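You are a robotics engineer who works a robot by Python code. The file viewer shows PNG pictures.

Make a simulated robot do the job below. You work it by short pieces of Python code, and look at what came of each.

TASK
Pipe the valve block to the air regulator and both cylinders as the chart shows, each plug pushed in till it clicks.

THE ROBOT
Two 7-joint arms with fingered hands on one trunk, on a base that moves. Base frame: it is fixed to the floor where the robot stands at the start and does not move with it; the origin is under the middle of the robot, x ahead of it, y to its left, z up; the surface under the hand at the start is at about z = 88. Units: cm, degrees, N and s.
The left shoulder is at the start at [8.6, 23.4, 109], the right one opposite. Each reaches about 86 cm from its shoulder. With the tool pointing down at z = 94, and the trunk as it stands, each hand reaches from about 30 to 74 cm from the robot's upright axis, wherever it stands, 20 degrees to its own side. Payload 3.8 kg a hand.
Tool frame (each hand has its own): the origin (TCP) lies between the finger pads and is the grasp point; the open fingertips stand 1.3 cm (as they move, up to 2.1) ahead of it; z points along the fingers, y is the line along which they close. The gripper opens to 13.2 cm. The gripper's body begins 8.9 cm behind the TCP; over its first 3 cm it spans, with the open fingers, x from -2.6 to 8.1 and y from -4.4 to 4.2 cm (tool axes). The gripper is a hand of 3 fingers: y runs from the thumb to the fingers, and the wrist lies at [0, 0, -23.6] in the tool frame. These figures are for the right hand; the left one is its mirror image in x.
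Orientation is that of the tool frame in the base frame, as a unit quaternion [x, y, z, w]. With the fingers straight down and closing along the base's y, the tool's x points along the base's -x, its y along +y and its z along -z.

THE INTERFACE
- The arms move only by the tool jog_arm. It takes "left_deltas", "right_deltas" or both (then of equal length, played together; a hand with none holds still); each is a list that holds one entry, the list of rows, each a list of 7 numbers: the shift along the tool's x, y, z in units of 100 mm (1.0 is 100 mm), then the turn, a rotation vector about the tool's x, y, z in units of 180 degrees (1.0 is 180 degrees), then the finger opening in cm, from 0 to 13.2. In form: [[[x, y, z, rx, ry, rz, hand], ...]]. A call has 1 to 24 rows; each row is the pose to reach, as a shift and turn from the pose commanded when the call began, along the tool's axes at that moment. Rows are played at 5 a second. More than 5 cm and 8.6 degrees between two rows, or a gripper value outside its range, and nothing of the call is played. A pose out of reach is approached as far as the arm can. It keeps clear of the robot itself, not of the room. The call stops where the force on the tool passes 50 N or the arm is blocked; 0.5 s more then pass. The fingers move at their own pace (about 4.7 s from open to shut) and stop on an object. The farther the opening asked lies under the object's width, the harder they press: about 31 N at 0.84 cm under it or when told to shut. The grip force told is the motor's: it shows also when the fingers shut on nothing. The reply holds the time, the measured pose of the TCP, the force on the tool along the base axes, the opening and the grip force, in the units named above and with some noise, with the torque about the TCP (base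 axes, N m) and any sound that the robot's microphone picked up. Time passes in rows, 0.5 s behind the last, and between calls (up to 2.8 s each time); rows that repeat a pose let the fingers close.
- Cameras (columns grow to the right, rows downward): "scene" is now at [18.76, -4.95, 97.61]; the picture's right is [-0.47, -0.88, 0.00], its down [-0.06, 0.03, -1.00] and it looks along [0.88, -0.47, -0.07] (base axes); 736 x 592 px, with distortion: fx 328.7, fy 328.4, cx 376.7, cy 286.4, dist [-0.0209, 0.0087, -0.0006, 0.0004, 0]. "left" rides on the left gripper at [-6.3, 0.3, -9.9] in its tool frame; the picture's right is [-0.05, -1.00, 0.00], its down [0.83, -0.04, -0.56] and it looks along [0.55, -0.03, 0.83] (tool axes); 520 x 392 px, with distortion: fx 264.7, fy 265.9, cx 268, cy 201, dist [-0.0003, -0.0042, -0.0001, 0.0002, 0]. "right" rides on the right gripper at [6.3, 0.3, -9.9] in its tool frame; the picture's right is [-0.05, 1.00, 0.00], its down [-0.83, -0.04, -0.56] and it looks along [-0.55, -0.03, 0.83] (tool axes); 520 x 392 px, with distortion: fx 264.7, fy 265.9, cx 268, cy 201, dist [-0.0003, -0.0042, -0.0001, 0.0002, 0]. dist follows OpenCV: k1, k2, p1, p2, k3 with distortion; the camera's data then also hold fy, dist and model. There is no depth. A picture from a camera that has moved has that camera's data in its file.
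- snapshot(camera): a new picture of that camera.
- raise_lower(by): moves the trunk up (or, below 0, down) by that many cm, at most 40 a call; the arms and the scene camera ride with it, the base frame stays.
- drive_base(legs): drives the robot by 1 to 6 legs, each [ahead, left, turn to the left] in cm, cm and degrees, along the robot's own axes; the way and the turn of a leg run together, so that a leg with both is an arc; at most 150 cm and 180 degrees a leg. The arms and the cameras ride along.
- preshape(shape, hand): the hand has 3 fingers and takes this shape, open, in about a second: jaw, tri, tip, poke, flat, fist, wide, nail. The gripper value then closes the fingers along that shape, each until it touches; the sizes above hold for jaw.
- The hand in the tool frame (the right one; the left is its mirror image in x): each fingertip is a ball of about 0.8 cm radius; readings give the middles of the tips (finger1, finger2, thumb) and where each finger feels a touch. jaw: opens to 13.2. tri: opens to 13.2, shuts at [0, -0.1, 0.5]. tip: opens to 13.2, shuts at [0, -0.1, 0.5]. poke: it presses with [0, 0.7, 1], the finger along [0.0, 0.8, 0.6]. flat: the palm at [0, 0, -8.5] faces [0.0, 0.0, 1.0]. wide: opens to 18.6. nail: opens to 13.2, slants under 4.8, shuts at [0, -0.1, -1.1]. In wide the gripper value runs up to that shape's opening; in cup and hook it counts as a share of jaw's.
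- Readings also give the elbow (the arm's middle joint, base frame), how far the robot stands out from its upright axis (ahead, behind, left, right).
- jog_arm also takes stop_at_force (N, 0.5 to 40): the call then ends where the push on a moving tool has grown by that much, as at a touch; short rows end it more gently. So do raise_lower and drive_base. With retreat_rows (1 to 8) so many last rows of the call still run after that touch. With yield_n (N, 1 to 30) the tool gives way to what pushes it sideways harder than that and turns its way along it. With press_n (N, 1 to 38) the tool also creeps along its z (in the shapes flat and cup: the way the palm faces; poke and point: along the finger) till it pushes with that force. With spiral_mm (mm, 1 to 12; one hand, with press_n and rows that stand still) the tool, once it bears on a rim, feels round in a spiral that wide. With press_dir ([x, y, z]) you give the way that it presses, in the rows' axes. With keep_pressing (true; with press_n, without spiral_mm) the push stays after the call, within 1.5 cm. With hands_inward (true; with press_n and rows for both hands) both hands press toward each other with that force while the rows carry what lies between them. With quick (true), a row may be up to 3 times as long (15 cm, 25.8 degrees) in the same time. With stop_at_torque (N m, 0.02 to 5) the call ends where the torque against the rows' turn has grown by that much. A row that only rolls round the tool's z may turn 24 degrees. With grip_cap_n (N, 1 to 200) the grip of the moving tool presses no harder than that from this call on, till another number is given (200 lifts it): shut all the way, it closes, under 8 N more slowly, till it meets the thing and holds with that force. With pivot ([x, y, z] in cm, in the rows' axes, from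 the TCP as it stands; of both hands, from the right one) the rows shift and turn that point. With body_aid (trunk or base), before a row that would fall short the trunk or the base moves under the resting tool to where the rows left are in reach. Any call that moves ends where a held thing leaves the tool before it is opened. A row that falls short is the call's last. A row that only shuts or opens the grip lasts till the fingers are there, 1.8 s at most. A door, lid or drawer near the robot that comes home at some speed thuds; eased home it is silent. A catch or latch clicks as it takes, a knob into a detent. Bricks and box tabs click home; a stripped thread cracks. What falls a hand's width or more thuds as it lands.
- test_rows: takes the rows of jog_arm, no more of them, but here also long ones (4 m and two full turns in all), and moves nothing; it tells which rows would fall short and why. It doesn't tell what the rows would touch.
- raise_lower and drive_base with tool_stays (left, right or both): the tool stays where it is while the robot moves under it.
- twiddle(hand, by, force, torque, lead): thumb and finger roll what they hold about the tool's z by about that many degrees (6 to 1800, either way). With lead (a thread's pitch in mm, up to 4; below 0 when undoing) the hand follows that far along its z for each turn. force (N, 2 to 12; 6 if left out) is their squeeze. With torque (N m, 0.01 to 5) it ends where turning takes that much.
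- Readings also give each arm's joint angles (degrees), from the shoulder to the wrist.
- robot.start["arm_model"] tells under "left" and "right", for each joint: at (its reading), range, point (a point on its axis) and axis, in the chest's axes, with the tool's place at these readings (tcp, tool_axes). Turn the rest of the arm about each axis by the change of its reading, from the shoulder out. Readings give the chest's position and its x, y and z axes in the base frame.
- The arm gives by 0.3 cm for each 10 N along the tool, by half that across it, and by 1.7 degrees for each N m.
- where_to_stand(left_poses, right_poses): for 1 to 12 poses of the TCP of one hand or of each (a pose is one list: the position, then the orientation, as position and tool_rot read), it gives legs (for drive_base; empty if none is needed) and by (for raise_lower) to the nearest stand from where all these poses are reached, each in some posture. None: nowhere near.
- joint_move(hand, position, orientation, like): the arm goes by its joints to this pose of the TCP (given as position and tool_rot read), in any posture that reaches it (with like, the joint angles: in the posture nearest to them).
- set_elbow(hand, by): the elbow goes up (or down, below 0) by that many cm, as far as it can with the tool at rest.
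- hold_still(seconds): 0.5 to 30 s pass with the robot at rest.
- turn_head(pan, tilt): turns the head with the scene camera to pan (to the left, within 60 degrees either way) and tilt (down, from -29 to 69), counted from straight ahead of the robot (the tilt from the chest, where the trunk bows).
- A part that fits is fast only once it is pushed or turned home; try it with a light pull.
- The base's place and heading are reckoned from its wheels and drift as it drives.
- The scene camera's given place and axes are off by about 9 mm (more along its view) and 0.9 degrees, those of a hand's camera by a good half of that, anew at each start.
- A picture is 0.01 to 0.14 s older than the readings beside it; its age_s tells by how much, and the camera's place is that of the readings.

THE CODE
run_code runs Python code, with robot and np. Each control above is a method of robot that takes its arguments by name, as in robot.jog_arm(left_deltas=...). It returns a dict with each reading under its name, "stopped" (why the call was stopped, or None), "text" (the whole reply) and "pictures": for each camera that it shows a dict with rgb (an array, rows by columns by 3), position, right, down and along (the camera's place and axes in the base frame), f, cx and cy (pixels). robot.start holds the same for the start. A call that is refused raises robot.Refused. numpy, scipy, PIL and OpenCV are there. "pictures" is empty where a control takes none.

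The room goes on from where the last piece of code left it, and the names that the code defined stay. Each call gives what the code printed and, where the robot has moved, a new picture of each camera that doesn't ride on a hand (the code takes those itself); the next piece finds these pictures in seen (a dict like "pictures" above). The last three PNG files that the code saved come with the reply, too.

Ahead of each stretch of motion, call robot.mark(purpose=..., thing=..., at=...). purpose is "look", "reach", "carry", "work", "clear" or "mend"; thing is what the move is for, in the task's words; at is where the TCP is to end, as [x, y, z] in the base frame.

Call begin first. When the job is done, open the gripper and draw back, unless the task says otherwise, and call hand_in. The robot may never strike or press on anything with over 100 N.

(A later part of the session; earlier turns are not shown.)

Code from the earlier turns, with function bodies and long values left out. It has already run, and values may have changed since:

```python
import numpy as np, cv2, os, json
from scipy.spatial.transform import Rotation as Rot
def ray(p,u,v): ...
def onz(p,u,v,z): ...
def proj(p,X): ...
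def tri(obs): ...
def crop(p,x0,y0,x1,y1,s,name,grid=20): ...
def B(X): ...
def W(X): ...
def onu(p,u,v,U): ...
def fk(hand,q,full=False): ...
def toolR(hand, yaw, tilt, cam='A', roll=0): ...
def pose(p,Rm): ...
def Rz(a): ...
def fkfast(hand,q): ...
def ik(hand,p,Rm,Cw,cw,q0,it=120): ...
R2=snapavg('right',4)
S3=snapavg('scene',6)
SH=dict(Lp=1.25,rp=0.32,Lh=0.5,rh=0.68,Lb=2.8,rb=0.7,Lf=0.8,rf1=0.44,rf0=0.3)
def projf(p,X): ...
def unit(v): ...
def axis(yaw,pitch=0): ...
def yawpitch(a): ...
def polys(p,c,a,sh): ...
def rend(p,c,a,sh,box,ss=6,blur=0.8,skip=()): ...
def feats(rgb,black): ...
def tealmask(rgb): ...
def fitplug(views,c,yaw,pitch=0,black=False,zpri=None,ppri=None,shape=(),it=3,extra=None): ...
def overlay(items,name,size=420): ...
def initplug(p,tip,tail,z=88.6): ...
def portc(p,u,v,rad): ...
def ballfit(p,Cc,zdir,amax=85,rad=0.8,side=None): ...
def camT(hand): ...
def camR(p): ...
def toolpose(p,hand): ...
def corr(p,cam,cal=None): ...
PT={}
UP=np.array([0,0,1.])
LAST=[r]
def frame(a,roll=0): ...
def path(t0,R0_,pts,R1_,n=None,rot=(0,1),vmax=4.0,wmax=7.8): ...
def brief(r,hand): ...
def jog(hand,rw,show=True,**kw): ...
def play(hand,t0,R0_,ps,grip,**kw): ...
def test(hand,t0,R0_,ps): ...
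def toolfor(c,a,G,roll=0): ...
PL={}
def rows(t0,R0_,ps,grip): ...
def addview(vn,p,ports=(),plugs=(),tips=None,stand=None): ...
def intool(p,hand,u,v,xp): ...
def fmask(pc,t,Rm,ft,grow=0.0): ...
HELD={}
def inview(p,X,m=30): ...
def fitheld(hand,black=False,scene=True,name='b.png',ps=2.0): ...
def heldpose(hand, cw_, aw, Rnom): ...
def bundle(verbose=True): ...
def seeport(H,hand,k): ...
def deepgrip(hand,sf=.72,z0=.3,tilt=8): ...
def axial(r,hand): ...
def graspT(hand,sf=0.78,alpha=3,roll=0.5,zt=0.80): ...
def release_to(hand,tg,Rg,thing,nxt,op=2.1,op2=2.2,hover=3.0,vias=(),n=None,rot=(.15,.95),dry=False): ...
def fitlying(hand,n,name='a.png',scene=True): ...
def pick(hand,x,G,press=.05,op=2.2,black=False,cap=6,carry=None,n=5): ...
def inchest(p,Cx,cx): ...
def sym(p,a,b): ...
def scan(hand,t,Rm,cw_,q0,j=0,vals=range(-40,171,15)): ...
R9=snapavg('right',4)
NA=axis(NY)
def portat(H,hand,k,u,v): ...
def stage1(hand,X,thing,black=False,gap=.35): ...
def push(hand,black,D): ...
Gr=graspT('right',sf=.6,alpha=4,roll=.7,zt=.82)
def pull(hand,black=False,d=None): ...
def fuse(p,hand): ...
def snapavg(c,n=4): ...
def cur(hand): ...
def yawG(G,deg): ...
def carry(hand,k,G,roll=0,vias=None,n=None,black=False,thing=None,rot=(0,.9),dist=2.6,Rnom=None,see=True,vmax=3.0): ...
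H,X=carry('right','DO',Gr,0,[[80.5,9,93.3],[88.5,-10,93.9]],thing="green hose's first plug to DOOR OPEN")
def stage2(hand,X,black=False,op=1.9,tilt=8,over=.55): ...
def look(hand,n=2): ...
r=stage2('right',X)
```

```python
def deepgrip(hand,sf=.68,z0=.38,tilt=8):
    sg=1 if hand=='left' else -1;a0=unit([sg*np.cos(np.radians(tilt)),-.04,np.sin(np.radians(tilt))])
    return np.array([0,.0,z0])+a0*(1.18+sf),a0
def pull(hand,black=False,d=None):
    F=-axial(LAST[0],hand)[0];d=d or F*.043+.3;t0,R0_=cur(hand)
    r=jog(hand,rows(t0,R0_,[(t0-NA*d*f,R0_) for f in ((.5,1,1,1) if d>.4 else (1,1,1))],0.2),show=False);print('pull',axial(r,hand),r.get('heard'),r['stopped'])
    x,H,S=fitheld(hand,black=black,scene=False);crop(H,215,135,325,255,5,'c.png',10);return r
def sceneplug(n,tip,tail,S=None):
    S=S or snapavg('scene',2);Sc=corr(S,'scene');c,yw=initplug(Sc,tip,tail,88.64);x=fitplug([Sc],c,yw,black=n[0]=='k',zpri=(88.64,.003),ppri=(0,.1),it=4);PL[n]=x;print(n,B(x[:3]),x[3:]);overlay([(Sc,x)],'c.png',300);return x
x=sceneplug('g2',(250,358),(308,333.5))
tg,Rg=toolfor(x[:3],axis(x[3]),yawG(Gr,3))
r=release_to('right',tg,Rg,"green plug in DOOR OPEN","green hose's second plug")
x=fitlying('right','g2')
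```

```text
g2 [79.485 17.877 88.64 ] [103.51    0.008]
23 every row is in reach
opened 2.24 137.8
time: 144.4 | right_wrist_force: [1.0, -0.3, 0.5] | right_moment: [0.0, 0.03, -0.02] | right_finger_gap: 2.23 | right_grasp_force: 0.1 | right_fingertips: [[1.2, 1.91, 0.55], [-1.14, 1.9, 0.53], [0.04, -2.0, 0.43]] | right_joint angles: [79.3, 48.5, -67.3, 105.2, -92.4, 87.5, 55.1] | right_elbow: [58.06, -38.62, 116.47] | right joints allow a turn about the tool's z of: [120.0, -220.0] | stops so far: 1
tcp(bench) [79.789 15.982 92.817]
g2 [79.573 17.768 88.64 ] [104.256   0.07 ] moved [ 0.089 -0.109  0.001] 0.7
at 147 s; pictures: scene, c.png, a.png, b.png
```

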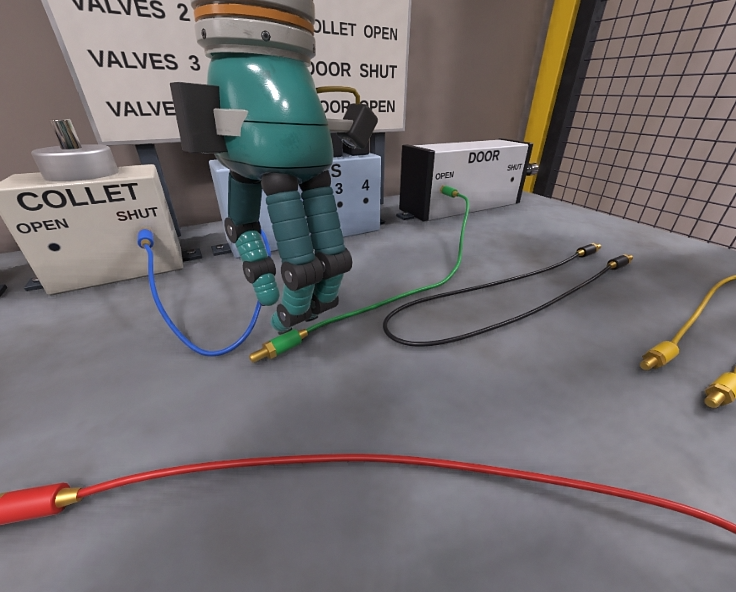

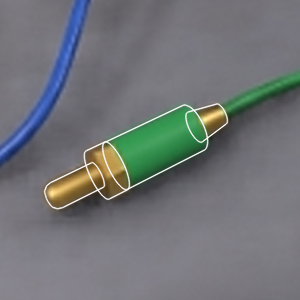

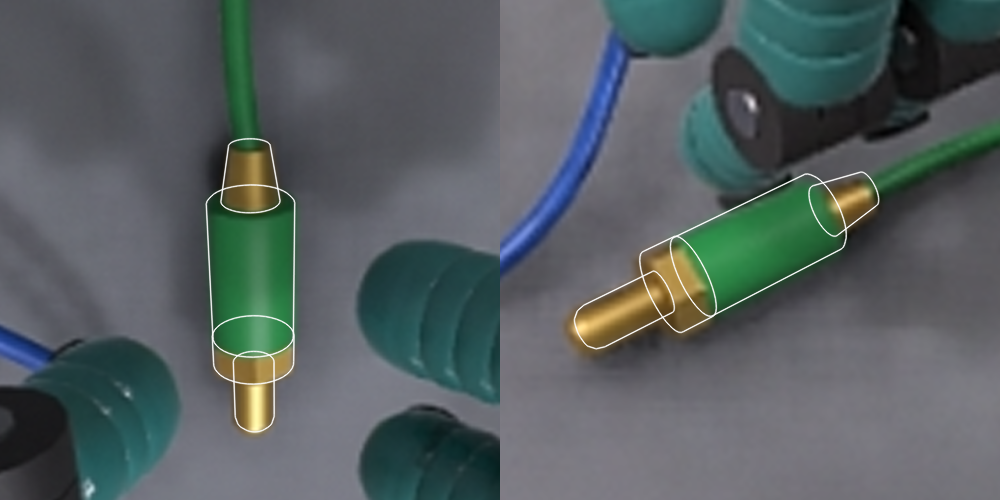

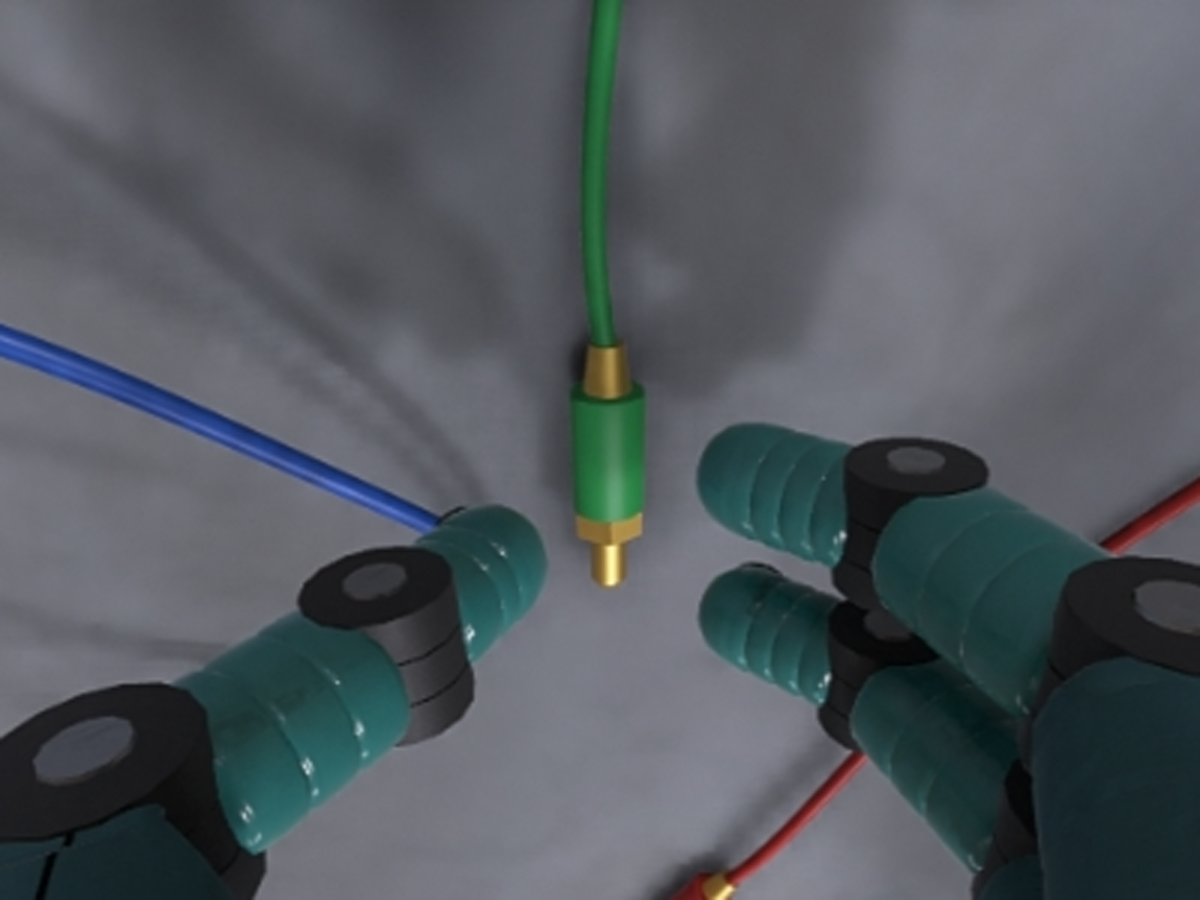

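```python
ti,Ri=toolfor(PT['4'],NA,Gr,0)
r=pick('right',x,yawG(Gr,3),carry=("green hose's second plug to VALVES 4",ti),n=5)
if not r['stopped'] and r['right_finger_gap']>.6 and r['right_position'][2]>90.5:
    H,X=carry('right','4',Gr,0,[[83,9.5,93.3],[89,1.5,93.9]],n=16,thing="green hose's second plug to VALVES 4",rot=(0,.95))
```

```text
time: 153.6 | right_wrist_force: [0.2, 0.5, 3.3] | right_mean force: [1.17, 0.07, 3.25] | right_moment: [-0.03, -0.01, -0.03] | right_finger_gap: 0.91 | right_grasp_force: 6.3 | right_fingertips: [[1.18, 1.33, 0.48], [-1.25, 1.21, 0.51], [0.01, -1.34, 0.3]] | right_touch: [[1.01, 0.75, 0.82], [-1.19, 0.65, 0.69], [0.1, -0.73, 0.77]] | right_joint angles: [76.6, 47.0, -69.3, 103.6, -95.8, 84.9, 53.7] | right_elbow: [58.09, -38.39, 114.96] | right joints allow a turn about the tool's z of: [120.0, -220.0] | stops so far: 1
tcp(bench) [80.007 16.084 89.454]
time: 156.1 | right_wrist_force: [0.3, 0.6, -1.1] | right_moment: [0.02, -0.01, 0.02] | right_finger_gap: 0.78 | right_grasp_force: 3.8 | right_fingertips: [[1.18, 1.33, 0.48], [-1.25, 1.21, 0.51], [0.03, -1.26, 0.47]] | right_touch: [[0.93, 0.66, 0.71], [-1.22, 0.56, 0.61], [-0.01, -0.62, 0.72]] | right_joint angles: [78.0, 47.7, -68.3, 104.2, -94.1, 86.3, 54.1] | right_elbow: [57.71, -38.83, 115.57] | right joints allow a turn about the tool's z of: [120.0, -220.0] | stops so far: 1
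tcp(bench) [79.97  16.071 91.132]
held: shoulder [79.551 17.776 90.317] yaw,pitch [104.003   1.741] in tool [-1.687 -0.112  0.937] [-0.998 -0.054  0.041]
17 every row is in reach
time: 164.7 | right_wrist_force: [0.0, -0.2, -0.1] | right_moment: [0.02, -0.03, 0.02] | right_finger_gap: 0.79 | right_grasp_force: 4.4 | right_fingertips: [[1.18, 1.33, 0.48], [-1.25, 1.21, 0.51], [0.03, -1.26, 0.47]] | right_touch: [[1.02, 0.77, 0.79], [-1.23, 0.66, 0.72], [0.0, -0.63, 0.68]] | right_joint angles: [79.5, 54.0, -65.3, 70.8, -93.5, 87.1, 119.2] | right_elbow: [55.55, -40.43, 117.8] | right joints allow a turn about the tool's z of: [50.0, -290.0] | stops so far: 1
tcp(bench) [94.801 -1.445 93.76 ]
aim [94.775 -1.453 93.87 ]
held: shoulder [96.532 -1.446 92.862] yaw,pitch [ 1.014 -0.577] in tool [-1.69  -0.119  0.966] [-0.998 -0.04   0.05 ]
port 4 px 265.4 249.6 r 6.4 seen at [99.108 -1.499 93.007] off [ 0.005 -0.039  0.004]
at 167 s; pictures: scene, b.png, a.png
```

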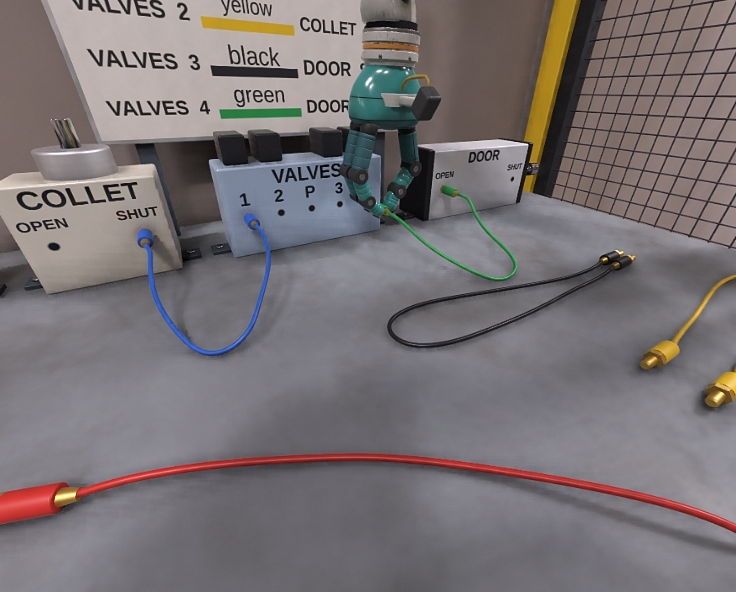

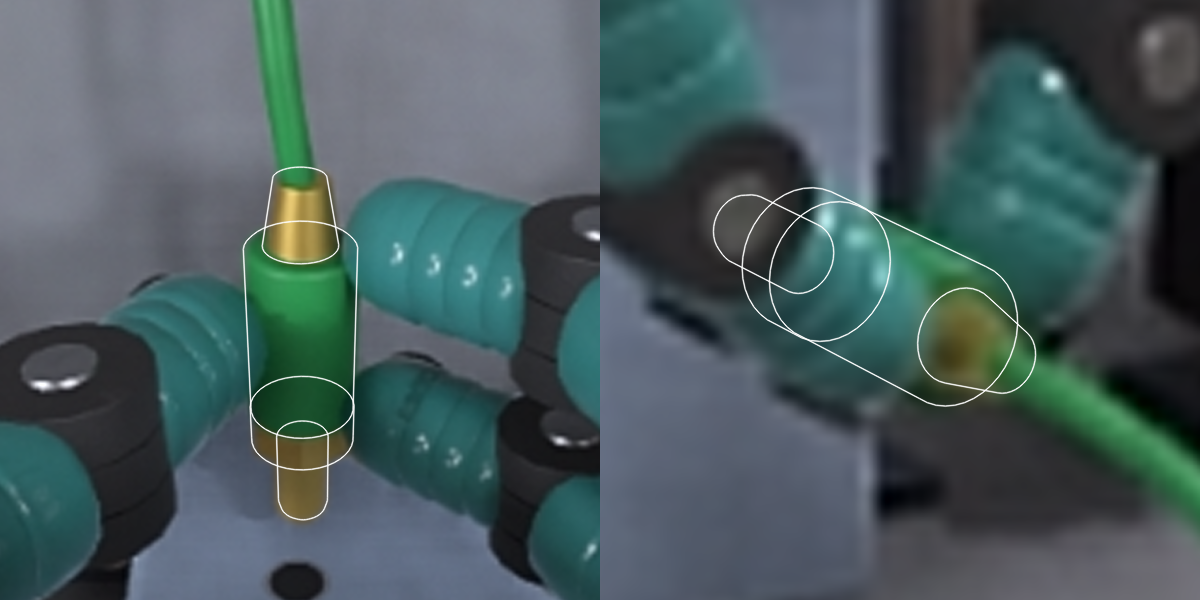

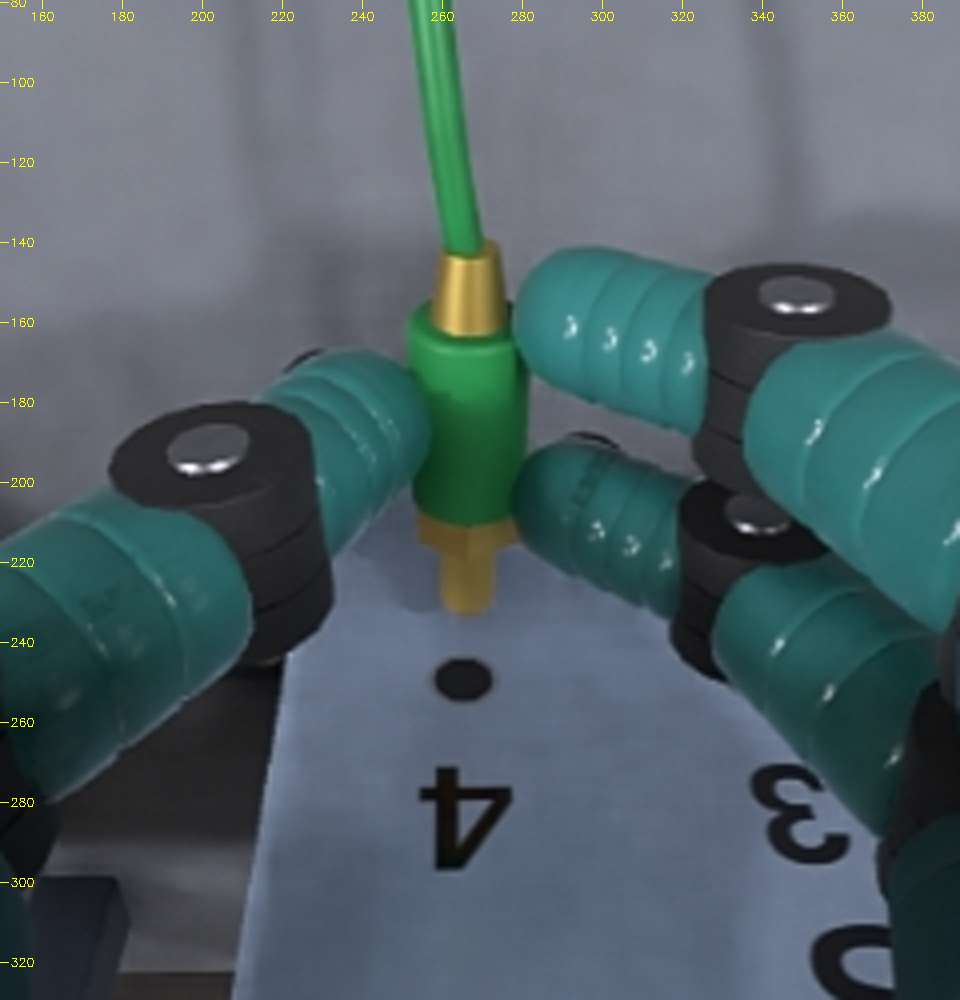

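```python
def insert(hand,X,thing,black=False,op=1.9,tilt=8):
    x,H,S=stage1(hand,X,thing,black);g=(X-x[:3])@NA;F=axial(LAST[0],hand)
    if LAST[0]['stopped'] or not .4<g<.8 or np.abs(F[1:]).max()>3: print('CHECK stage1');return
    return stage2(hand,X,black,op,tilt)
r=insert('right',X,"push the green plug into VALVES 4")
```

```text
time: 173.4 | right_wrist_force: [-1.2, 0.9, 1.5] | right_moment: [0.0, 0.01, 0.02] | right_finger_gap: 0.66 | right_grasp_force: 5.2 | right_fingertips: [[1.24, 1.06, 0.42], [-1.13, 1.1, 0.49], [0.0, -1.06, 0.4]] | right_touch: [[1.07, 0.4, 0.96], [-1.26, 0.52, 0.91], [-0.07, -0.49, 0.83]] | right_joint angles: [81.3, 50.3, -65.7, 63.1, -94.2, 87.1, 116.3] | right_elbow: [57.3, -39.47, 117.81] | right joints allow a turn about the tool's z of: [50.0, -280.0] | stops so far: 1
tcp(bench) [96.926 -1.331 93.915]
force [-1.458  0.354  1.5  ]
held: shoulder [98.    -1.385 92.997] yaw,pitch [-0.179  0.155] in tool [-1.025 -0.105  0.968] [-0.998 -0.045  0.044]
gap to face 1.1073132843463034
CHECK stage1
at 176 s; pictures: scene, b.png, a.png
```

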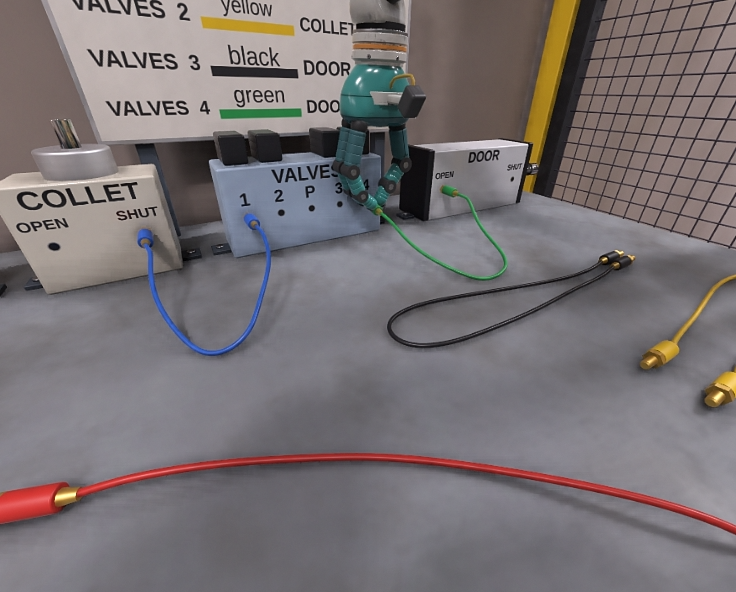

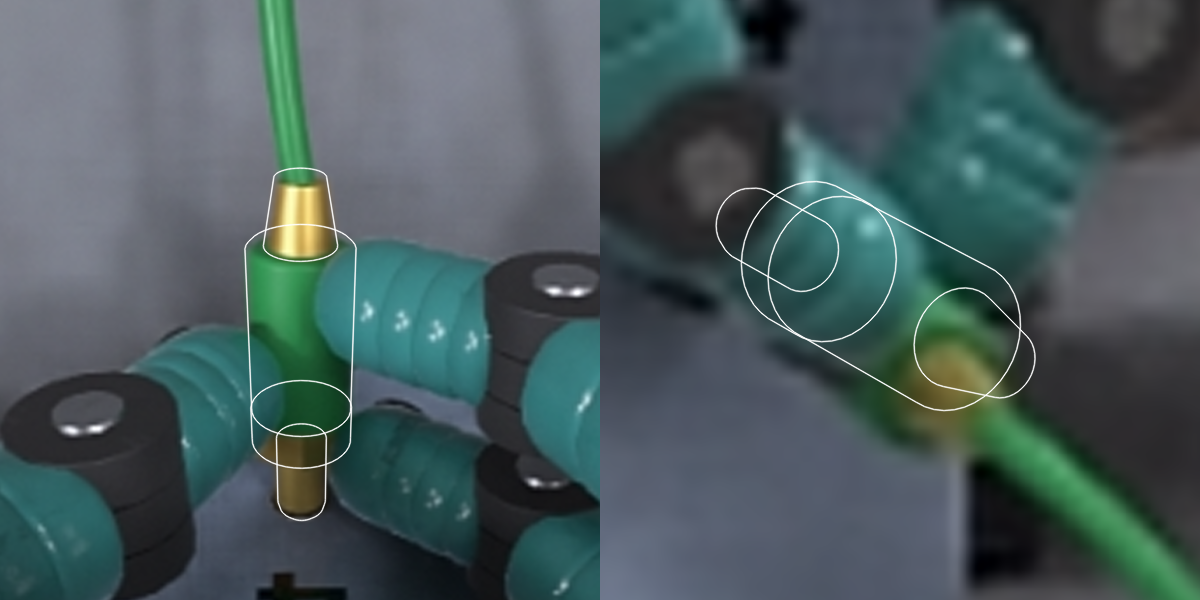

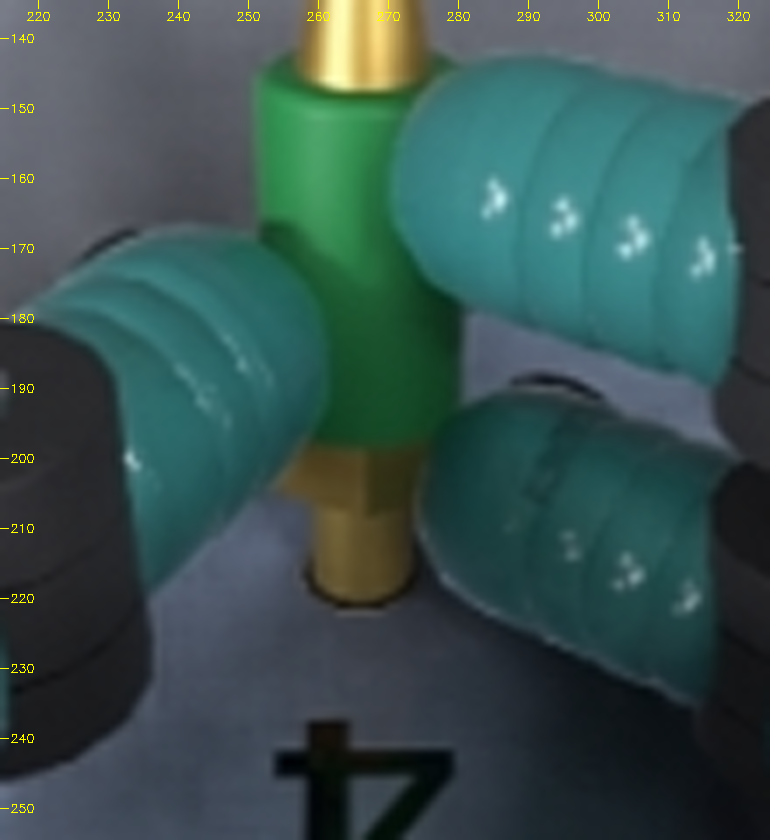

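```python
Hc,Sc,t,Rm,H,S=look('right',3);S=snapavg('scene',4);Sc=fmask(corr(S,'scene'),t,Rm,LAST[0]['right_fingertips'],.05)
X=portat(H,'right','4',265.8,216.3)
def ex(c,a):
    q=c+a*((X-c)@NA)/(a@NA);return (q-X)/.01
for vs in ([Hc],[Hc,Sc]):
    x=fitplug(vs,X-axis(0,6)*1.0,0,6,extra=ex);print(B(x[:3]),x[3:],'gap',(X-x[:3])@NA,'in tool',Rm.T@(x[:3]-t),Rm.T@axis(*x[3:]))
overlay([(Hc,x),(Sc,x)],'b.png',600)
a=Rm.T@axis(*x[3:]);c=Rm.T@(x[:3]-t)
for f in LAST[0]['right_fingertips']: d=np.array(f)-c;print('s',-d@a,'radial',d-a*(d@a))
```

```text
port 4 [99.079 -1.419 92.983] off [-0.024  0.041 -0.02 ]
[98.084 -1.39  92.906] [-0.817  3.105] gap 0.9942076407691932 in tool [-1.106 -0.119  1.065] [-0.998 -0.055 -0.007]
[98.18  -1.392 92.848] [-0.858  6.416] gap 0.8983218192024468 in tool [-1.199 -0.126  1.127] [-0.996 -0.055 -0.065]
s 2.4492781415890845 radial [-0.002  1.05  -0.867]
s 0.09470320453482443 radial [-0.026  1.22  -0.643]
s 1.095328660609981 radial [ 0.107 -0.995 -0.798]
at 183 s; pictures: b.png
```

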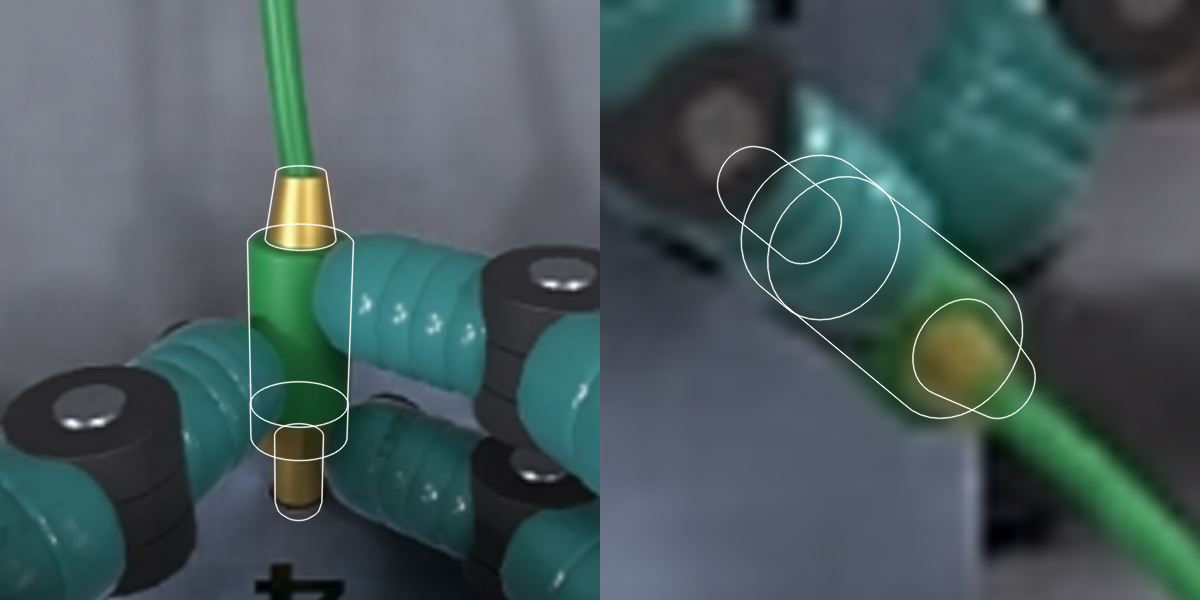

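```python
t0,R0_=cur('right');dg=deepgrip('right',tilt=6);HELD['right']=dg;aw=axis(-.5,5)
t1,R1_=heldpose('right',X-aw*.95,aw,R0_);print(B(t1-t0),Rot.from_matrix(R1_@R0_.T).as_rotvec(degrees=True))
robot.mark(purpose="mend",thing="green plug that slid in the fingers at VALVES 4: firm grip",at=t1.tolist())
ps=[(t0,R0_)]+path(t0,R0_,[t1],R1_,n=3);ps+=[ps[-1]]
r=play('right',t0,R0_,ps,[1.8,1.8,1.8,1.8,0.2],grip_cap_n=25)
x,H,S=fitheld('right',scene=False);crop(H,215,135,325,255,6,'a.png',10);print('gap',(X-x[:3])@NA)
```

```text
[-0.719 -0.068 -0.808] [-3.285 -7.622 -0.638]
time: 190.6 | right_wrist_force: [0.1, 0.3, -0.7] | right_moment: [0.02, 0.02, 0.07] | right_finger_gap: 0.82 | right_grasp_force: 25.0 | right_fingertips: [[1.19, 1.19, 0.48], [-1.21, 1.26, 0.51], [0.01, -1.05, 0.34]] | right_touch: [[0.82, 0.75, 0.54], [-0.98, 0.81, 0.53], [0.05, -0.47, 0.32]] | right_joint angles: [77.0, 56.8, -65.1, 77.8, -99.4, 79.1, 125.3] | right_elbow: [53.95, -41.51, 117.59] | right joints allow a turn about the tool's z of: [50.0, -290.0] | stops so far: 1
tcp(bench) [96.273 -1.477 92.956]
held: shoulder [98.198 -1.409 92.746] yaw,pitch [-1.614  5.163] in tool [-1.851  0.016  0.571] [-0.994 -0.054  0.099]
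gap 0.8805462872908577
at 193 s; pictures: scene, b.png, a.png
```

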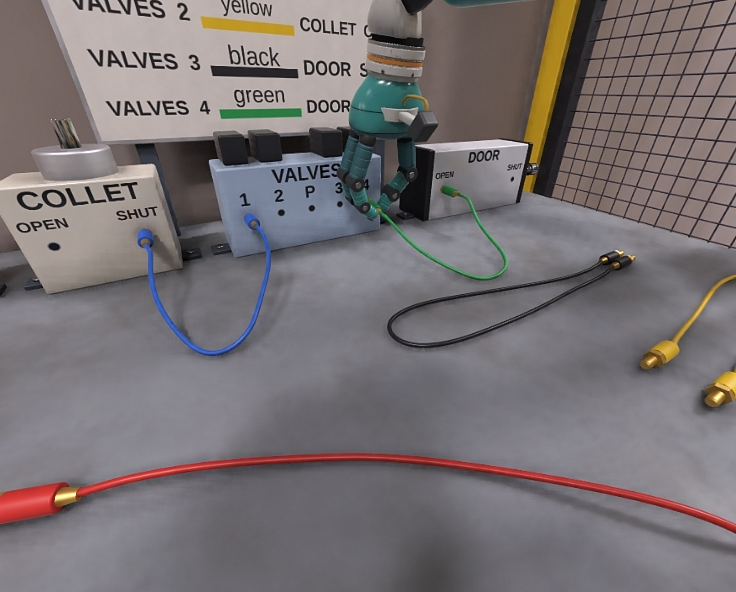

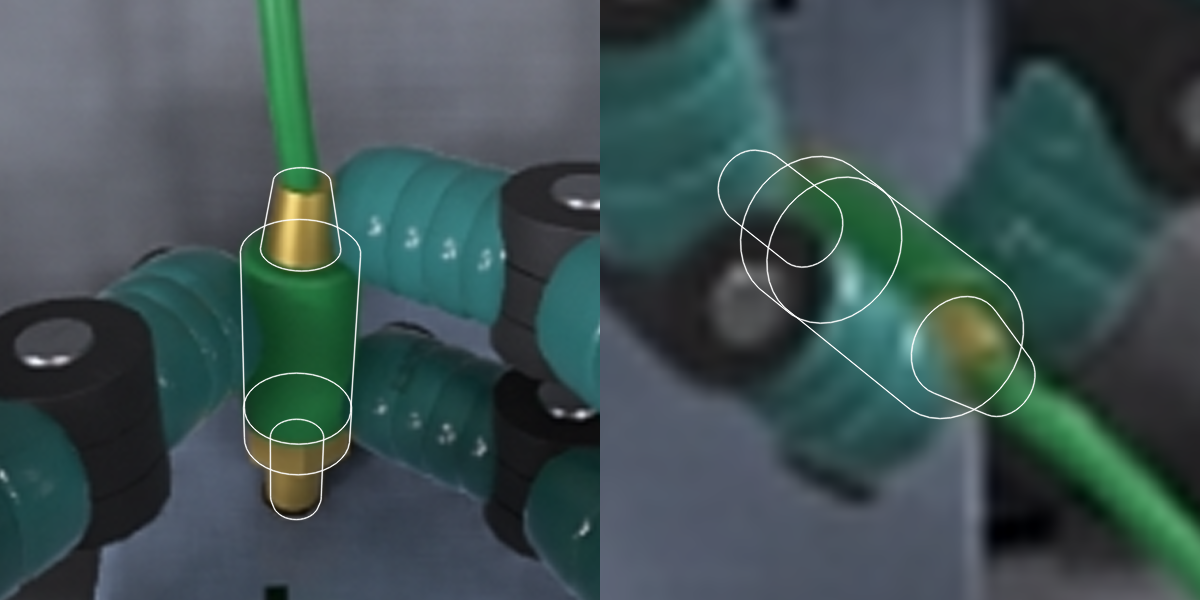

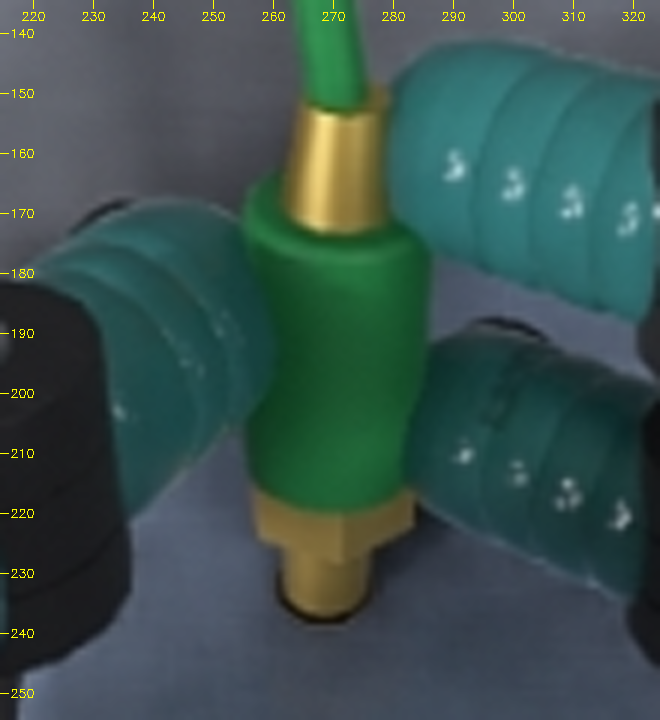

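```python
t0,R0_=cur('right');a=axis(-1.2,4);v=np.cross(a,NA);dR=Rot.from_rotvec(v).as_matrix();t1=X+dR@(t0-X);R1_=dR@R0_
ps=path(t0,R0_,[t1+NA*.1],R1_,n=2)+[(t1+NA*d,R1_) for d in (.38,.68,.98,1.26,1.48,1.48,1.48)]
robot.mark(purpose="work",thing="push the green plug home in VALVES 4",at=(t1+NA*.95).tolist())
r=play('right',t0,R0_,ps,0.2,stop_at_force=28);print(axial(r,'right'))
if 'snap' in r['text'] and not r['stopped']: r=pull('right')
S=snapavg('scene',4);crop(S,570,235,650,285,12,'a.png',10)
```

```text
time: 199.1 | right_wrist_force: [-13.3, 5.1, 0.9] | right_mean force: [-11.7, 5.41, 0.67] | right_moment: [0.02, 0.06, 0.04] | right_finger_gap: 0.89 | right_grasp_force: 25.0 | right_fingertips: [[1.19, 1.19, 0.48], [-1.21, 1.26, 0.51], [0.01, -1.05, 0.34]] | right_touch: [[0.84, 0.94, 0.57], [-1.11, 0.83, 0.57], [0.06, -0.53, 0.36]] | right_joint angles: [79.5, 52.4, -65.5, 67.7, -96.3, 82.9, 117.9] | right_elbow: [56.46, -40.05, 117.35] | right joints allow a turn about the tool's z of: [50.0, -290.0] | heard: snap | stops so far: 1
tcp(bench) [97.297 -1.573 93.303]
[-12.885   0.363   0.67 ]
pull [ 3.703  0.118 -0.4  ] None None
held: shoulder [99.088 -1.378 92.928] yaw,pitch [0.159 0.106] in tool [-1.866  0.06   0.625] [-0.991 -0.047  0.126]
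at 205 s; pictures: scene, b.png, c.png, a.png
```

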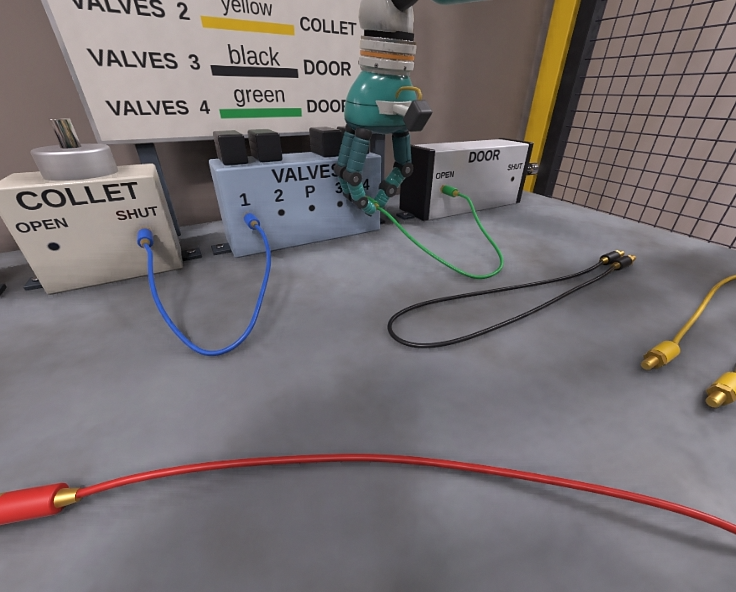

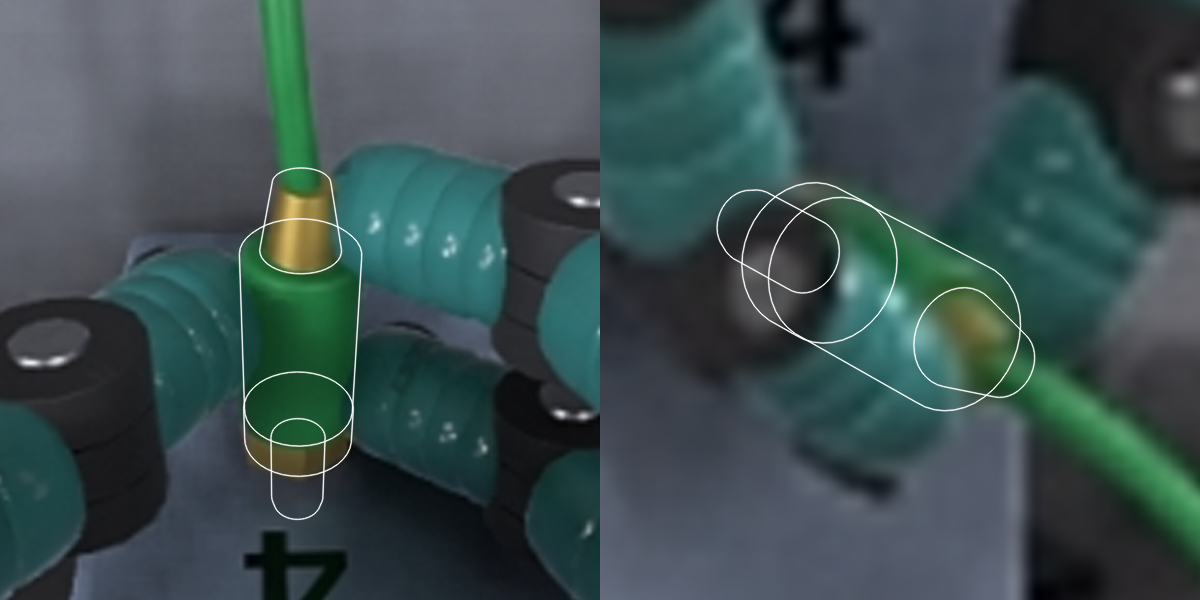

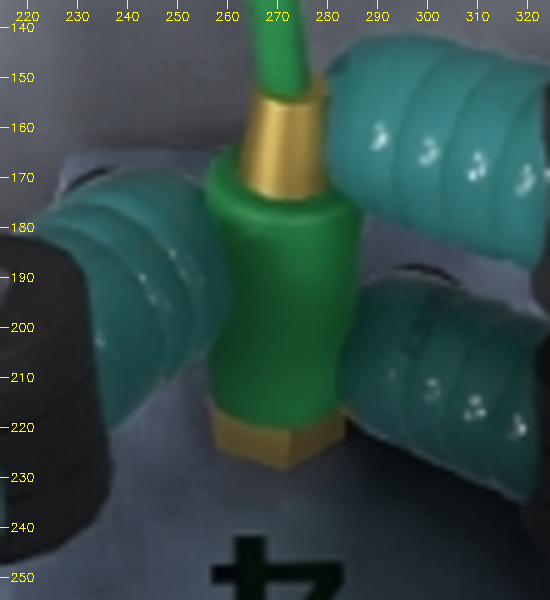

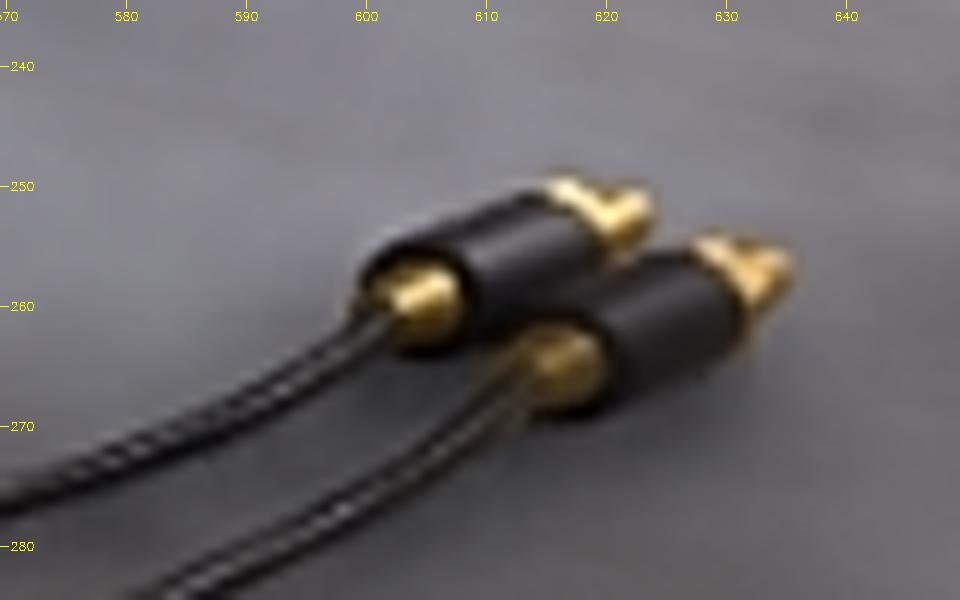

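```python
Sc=corr(S,'scene')
for n,tip,tail in [('k2',(623,252),(602,260.5)),('k1',(634.5,256.5),(614.5,266))]:
    c,yw=initplug(Sc,tip,tail,88.64);PL[n]=np.r_[c,yw,0];print(n,B(c),yw)
print('chart corner',B(tri([(corr(S3,'scene'),412,151),(Sc,97,144)])[0]))
def graspB(hand,sf=0.6,alpha=4,roll=0.7,zt=0.82):
    sg=-1 if hand=='right' else 1
    Rm=Rot.from_rotvec([np.radians(roll)*sg,0,0]).as_matrix()@Rz(23.2)@toolR(hand,0,alpha,'B')
    front=Rm@np.array([-1.19*sg,1.3,.5]);q=Rm@np.array([0,-.05,zt])
    return np.array([-sf-front[0],-q[1],-q[2]]),Rm
Gb=graspB('right',sf=.7);x=PL['k2'];tg,Rg=toolfor(x[:3],axis(x[3]),Gb);print(B(tg),B(Rg.T))
r=release_to('right',tg+W([.4,0,0]),Rg,"green plug in VALVES 4","black hose's first plug",op2=2.2,hover=4)
H=snapavg('right',3);crop(H,150,60,390,260,5,'b.png',10)
```

```text
k2 [ 76.161 -26.006  88.64 ] -88.56150443675155
k1 [ 74.654 -25.855  88.64 ] -87.16064126314959
chart corner [103.129  27.048 101.431]
[ 76.073 -24.086  89.459] [[ 0.026 -0.997  0.07 ]
 [-1.    -0.025  0.012]
 [-0.01  -0.07  -0.997]]
17 every row is in reach
opened 2.25 207.6
time: 212.1 | right_wrist_force: [0.5, -0.7, -0.2] | right_moment: [0.01, -0.01, -0.04] | right_finger_gap: 2.32 | right_grasp_force: 0.1 | right_fingertips: [[1.22, 1.87, 0.53], [-1.16, 1.84, 0.57], [-0.02, -2.02, 0.34]] | right_joint angles: [58.1, 96.2, -61.4, 99.9, -85.7, 78.3, 17.4] | right_elbow: [33.01, -45.34, 124.01] | right joints allow a turn about the tool's z of: [150.0, -190.0] | stops so far: 1
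tcp(bench) [ 76.546 -24.087  93.571]
at 212 s; pictures: scene, b.png
```

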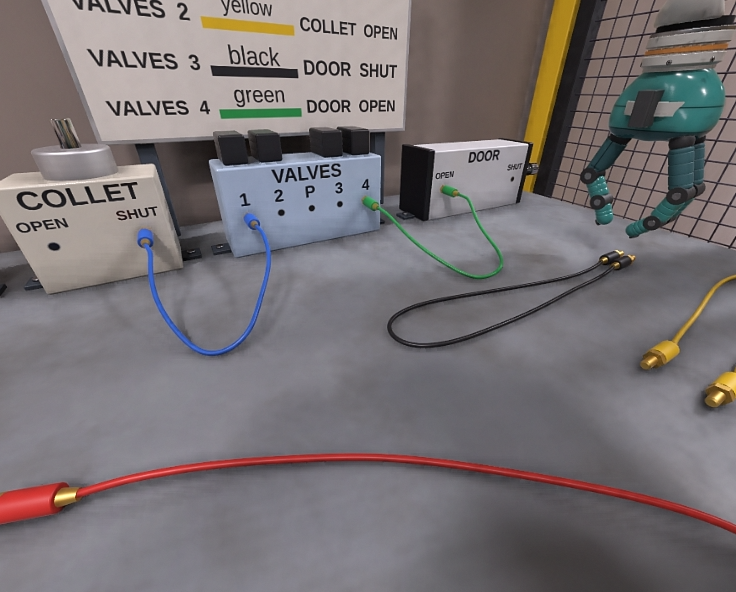

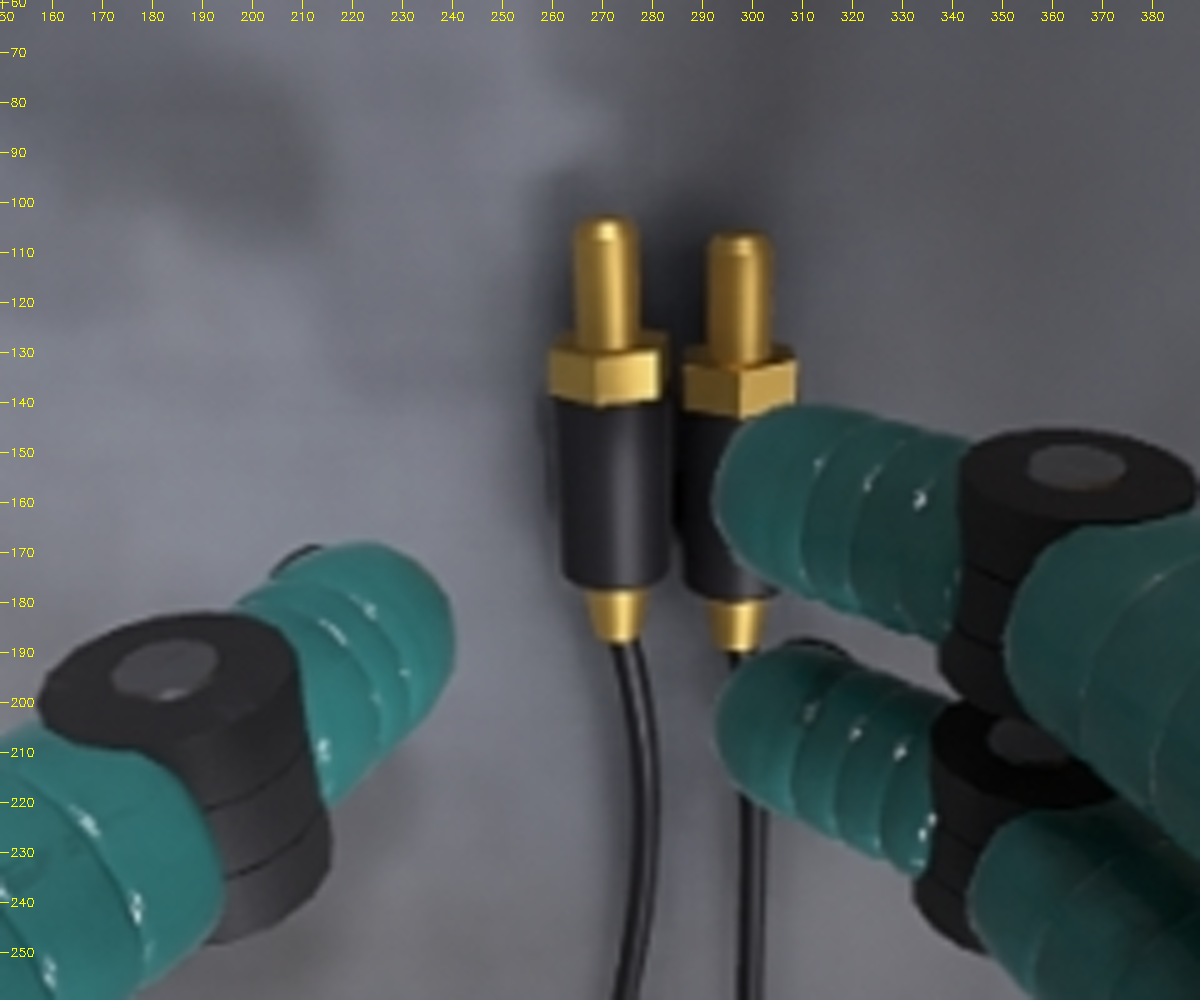

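```python
X_,e=tri([(corr(R9,'right'),236,344),(corr(R2,'right'),289,361.5),(Sc,406,130)]);print('chart',B(X_),e)
Hc,Sc2,t,Rm,H,S=look('right',3)
for n,tip,tail in [('k2',(271,103),(273.5,186)),('k1',(298,106),(297,188))]:
    c,yw=initplug(Hc,tip,tail,88.64);PL[n]=np.r_[c,yw,0]
def masked(p,xo):
    q=dict(p);m=rend(p,xo[:3],axis(xo[3]),SH,(0,0,p['rgb'].shape[1],p['rgb'].shape[0]),ss=1,blur=0).sum(-1)>0
    q['mask']=p['mask']|(cv2.dilate(m.astype(np.uint8),np.ones((5,5),np.uint8))>0);return q
for n,o in [('k2','k1'),('k1','k2')]:
    x=fitplug([masked(Hc,PL[o])],PL[n][:3],PL[n][3],black=False,zpri=(88.64,.002),ppri=(0,.05),it=4);PL[n]=x;print(n,B(x[:3]),x[3:],'tool',Rm.T@(x[:3]-t))
overlay([(Hc,PL['k2']),(Hc,PL['k1'])],'a.png',500)
for nm,(u,v),xp in [('rear finger nail',(312,188),-1.2+.3),('thumb nail',(208,171),.3)]: print(nm,intool(H,'right',u,v,xp))
crop(S,575,190,700,250,10,'b.png',10)
```

```text
chart [109.801 -14.835 100.776] [0.07, 0.16, 0.23]
k2 [ 76.236 -25.518  88.64 ] [-89.054   0.017] tool [1.058 0.28  5.026]
k1 [ 74.798 -25.347  88.64 ] [-88.247   0.014] tool [0.849 1.713 5.031]
rear finger nail [-0.9    2.152  1.6  ]
thumb nail [ 0.3   -2.794  1.533]
at 212 s; pictures: a.png, b.png
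```

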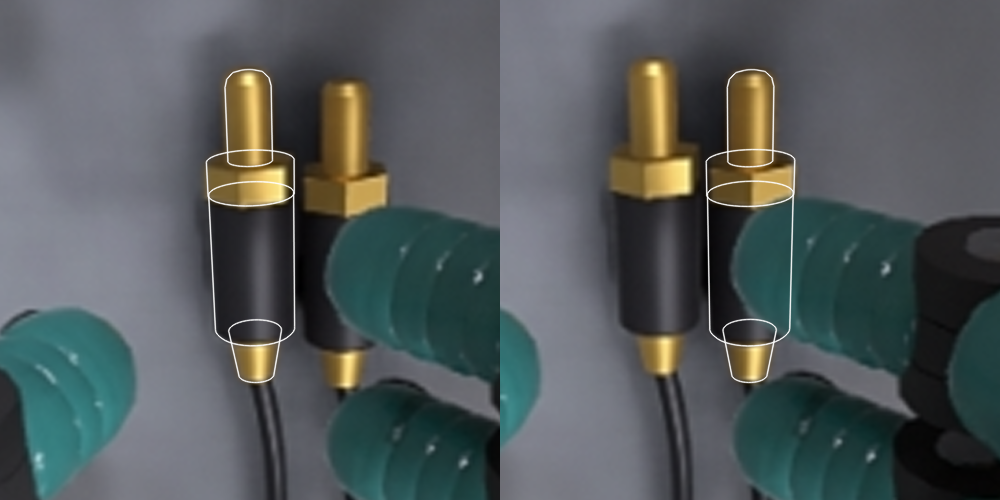

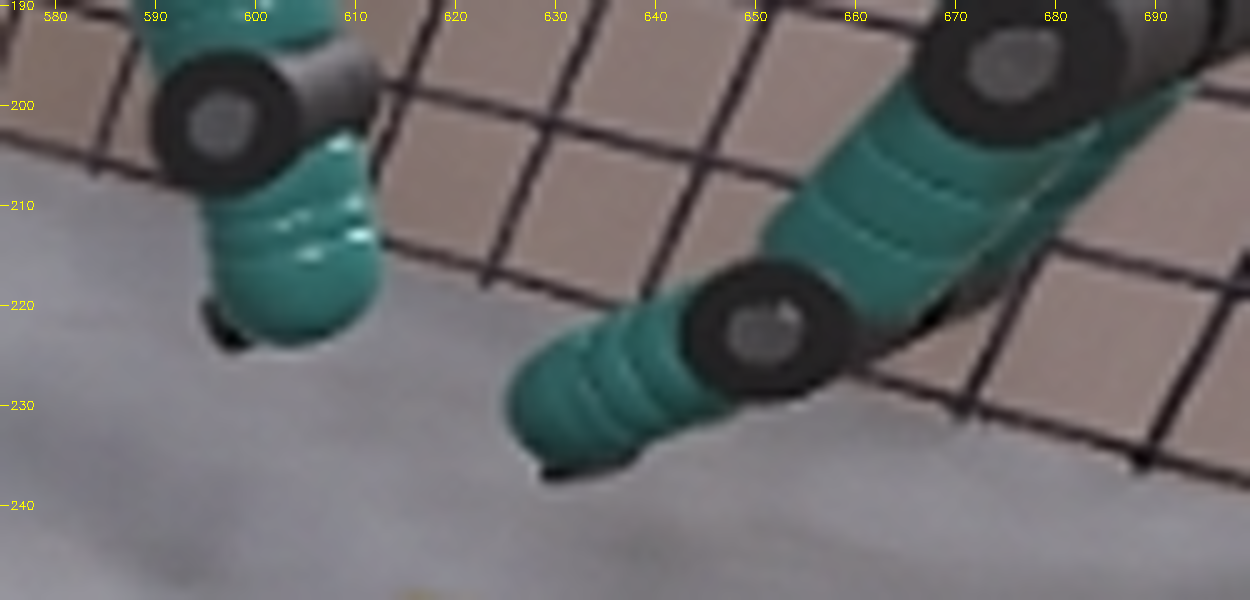

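```python
x=PL['k2'];Gb=graspB('right',sf=.65);tg,Rg=toolfor(x[:3],axis(x[3]),Gb);lat=unit(np.cross(UP,axis(x[3])));t0,R0_=cur('right')
wp=[tg+lat*o+UP*h for o,h in [(1.2,1.35),(1.2,1.0),(.9,.75),(.58,.45),(.3,.15),(.15,-.03),(.15,-.03)]]
ps=path(t0,R0_,[wp[0]],Rg,n=5)+[(w,Rg) for w in wp[1:]]
r=play('right',t0,R0_,ps,2.2,stop_at_force=9);print(B(tg))
H=snapavg('right',3);crop(H,170,60,410,260,5,'b.png',10);S=snapavg('scene',3);crop(S,560,215,690,285,10,'a.png',10)
```

```text
time: 214.8 | right_wrist_force: [1.2, -0.2, 1.8] | right_moment: [0.01, 0.02, 0.01] | right_finger_gap: 2.31 | right_grasp_force: 0.1 | right_fingertips: [[1.22, 2.12, 0.55], [-1.23, 1.94, 0.57], [-0.02, -2.02, 0.34]] | right_touch: [-, [-1.19, 2.27, 1.29], -] | right_joint angles: [55.9, 93.2, -62.3, 98.8, -88.2, 75.5, 19.2] | right_elbow: [34.05, -45.57, 122.46] | right joints allow a turn about the tool's z of: [150.0, -190.0] | stops so far: 1 | stopped in row 10 (right hand): the force on the tool changed by as much as was asked; the commanded pose now lies on the row's line, as far along as the tool got
tcp(bench) [ 76.955 -23.585  90.506]
STOPPED stopped in row 10 (right hand): the force on the tool changed by as much as was asked; the commanded pose now lies on the row's line, as far along as the tool got
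[ 76.165 -23.647  89.459]
at 215 s; pictures: scene, b.png, a.png
```

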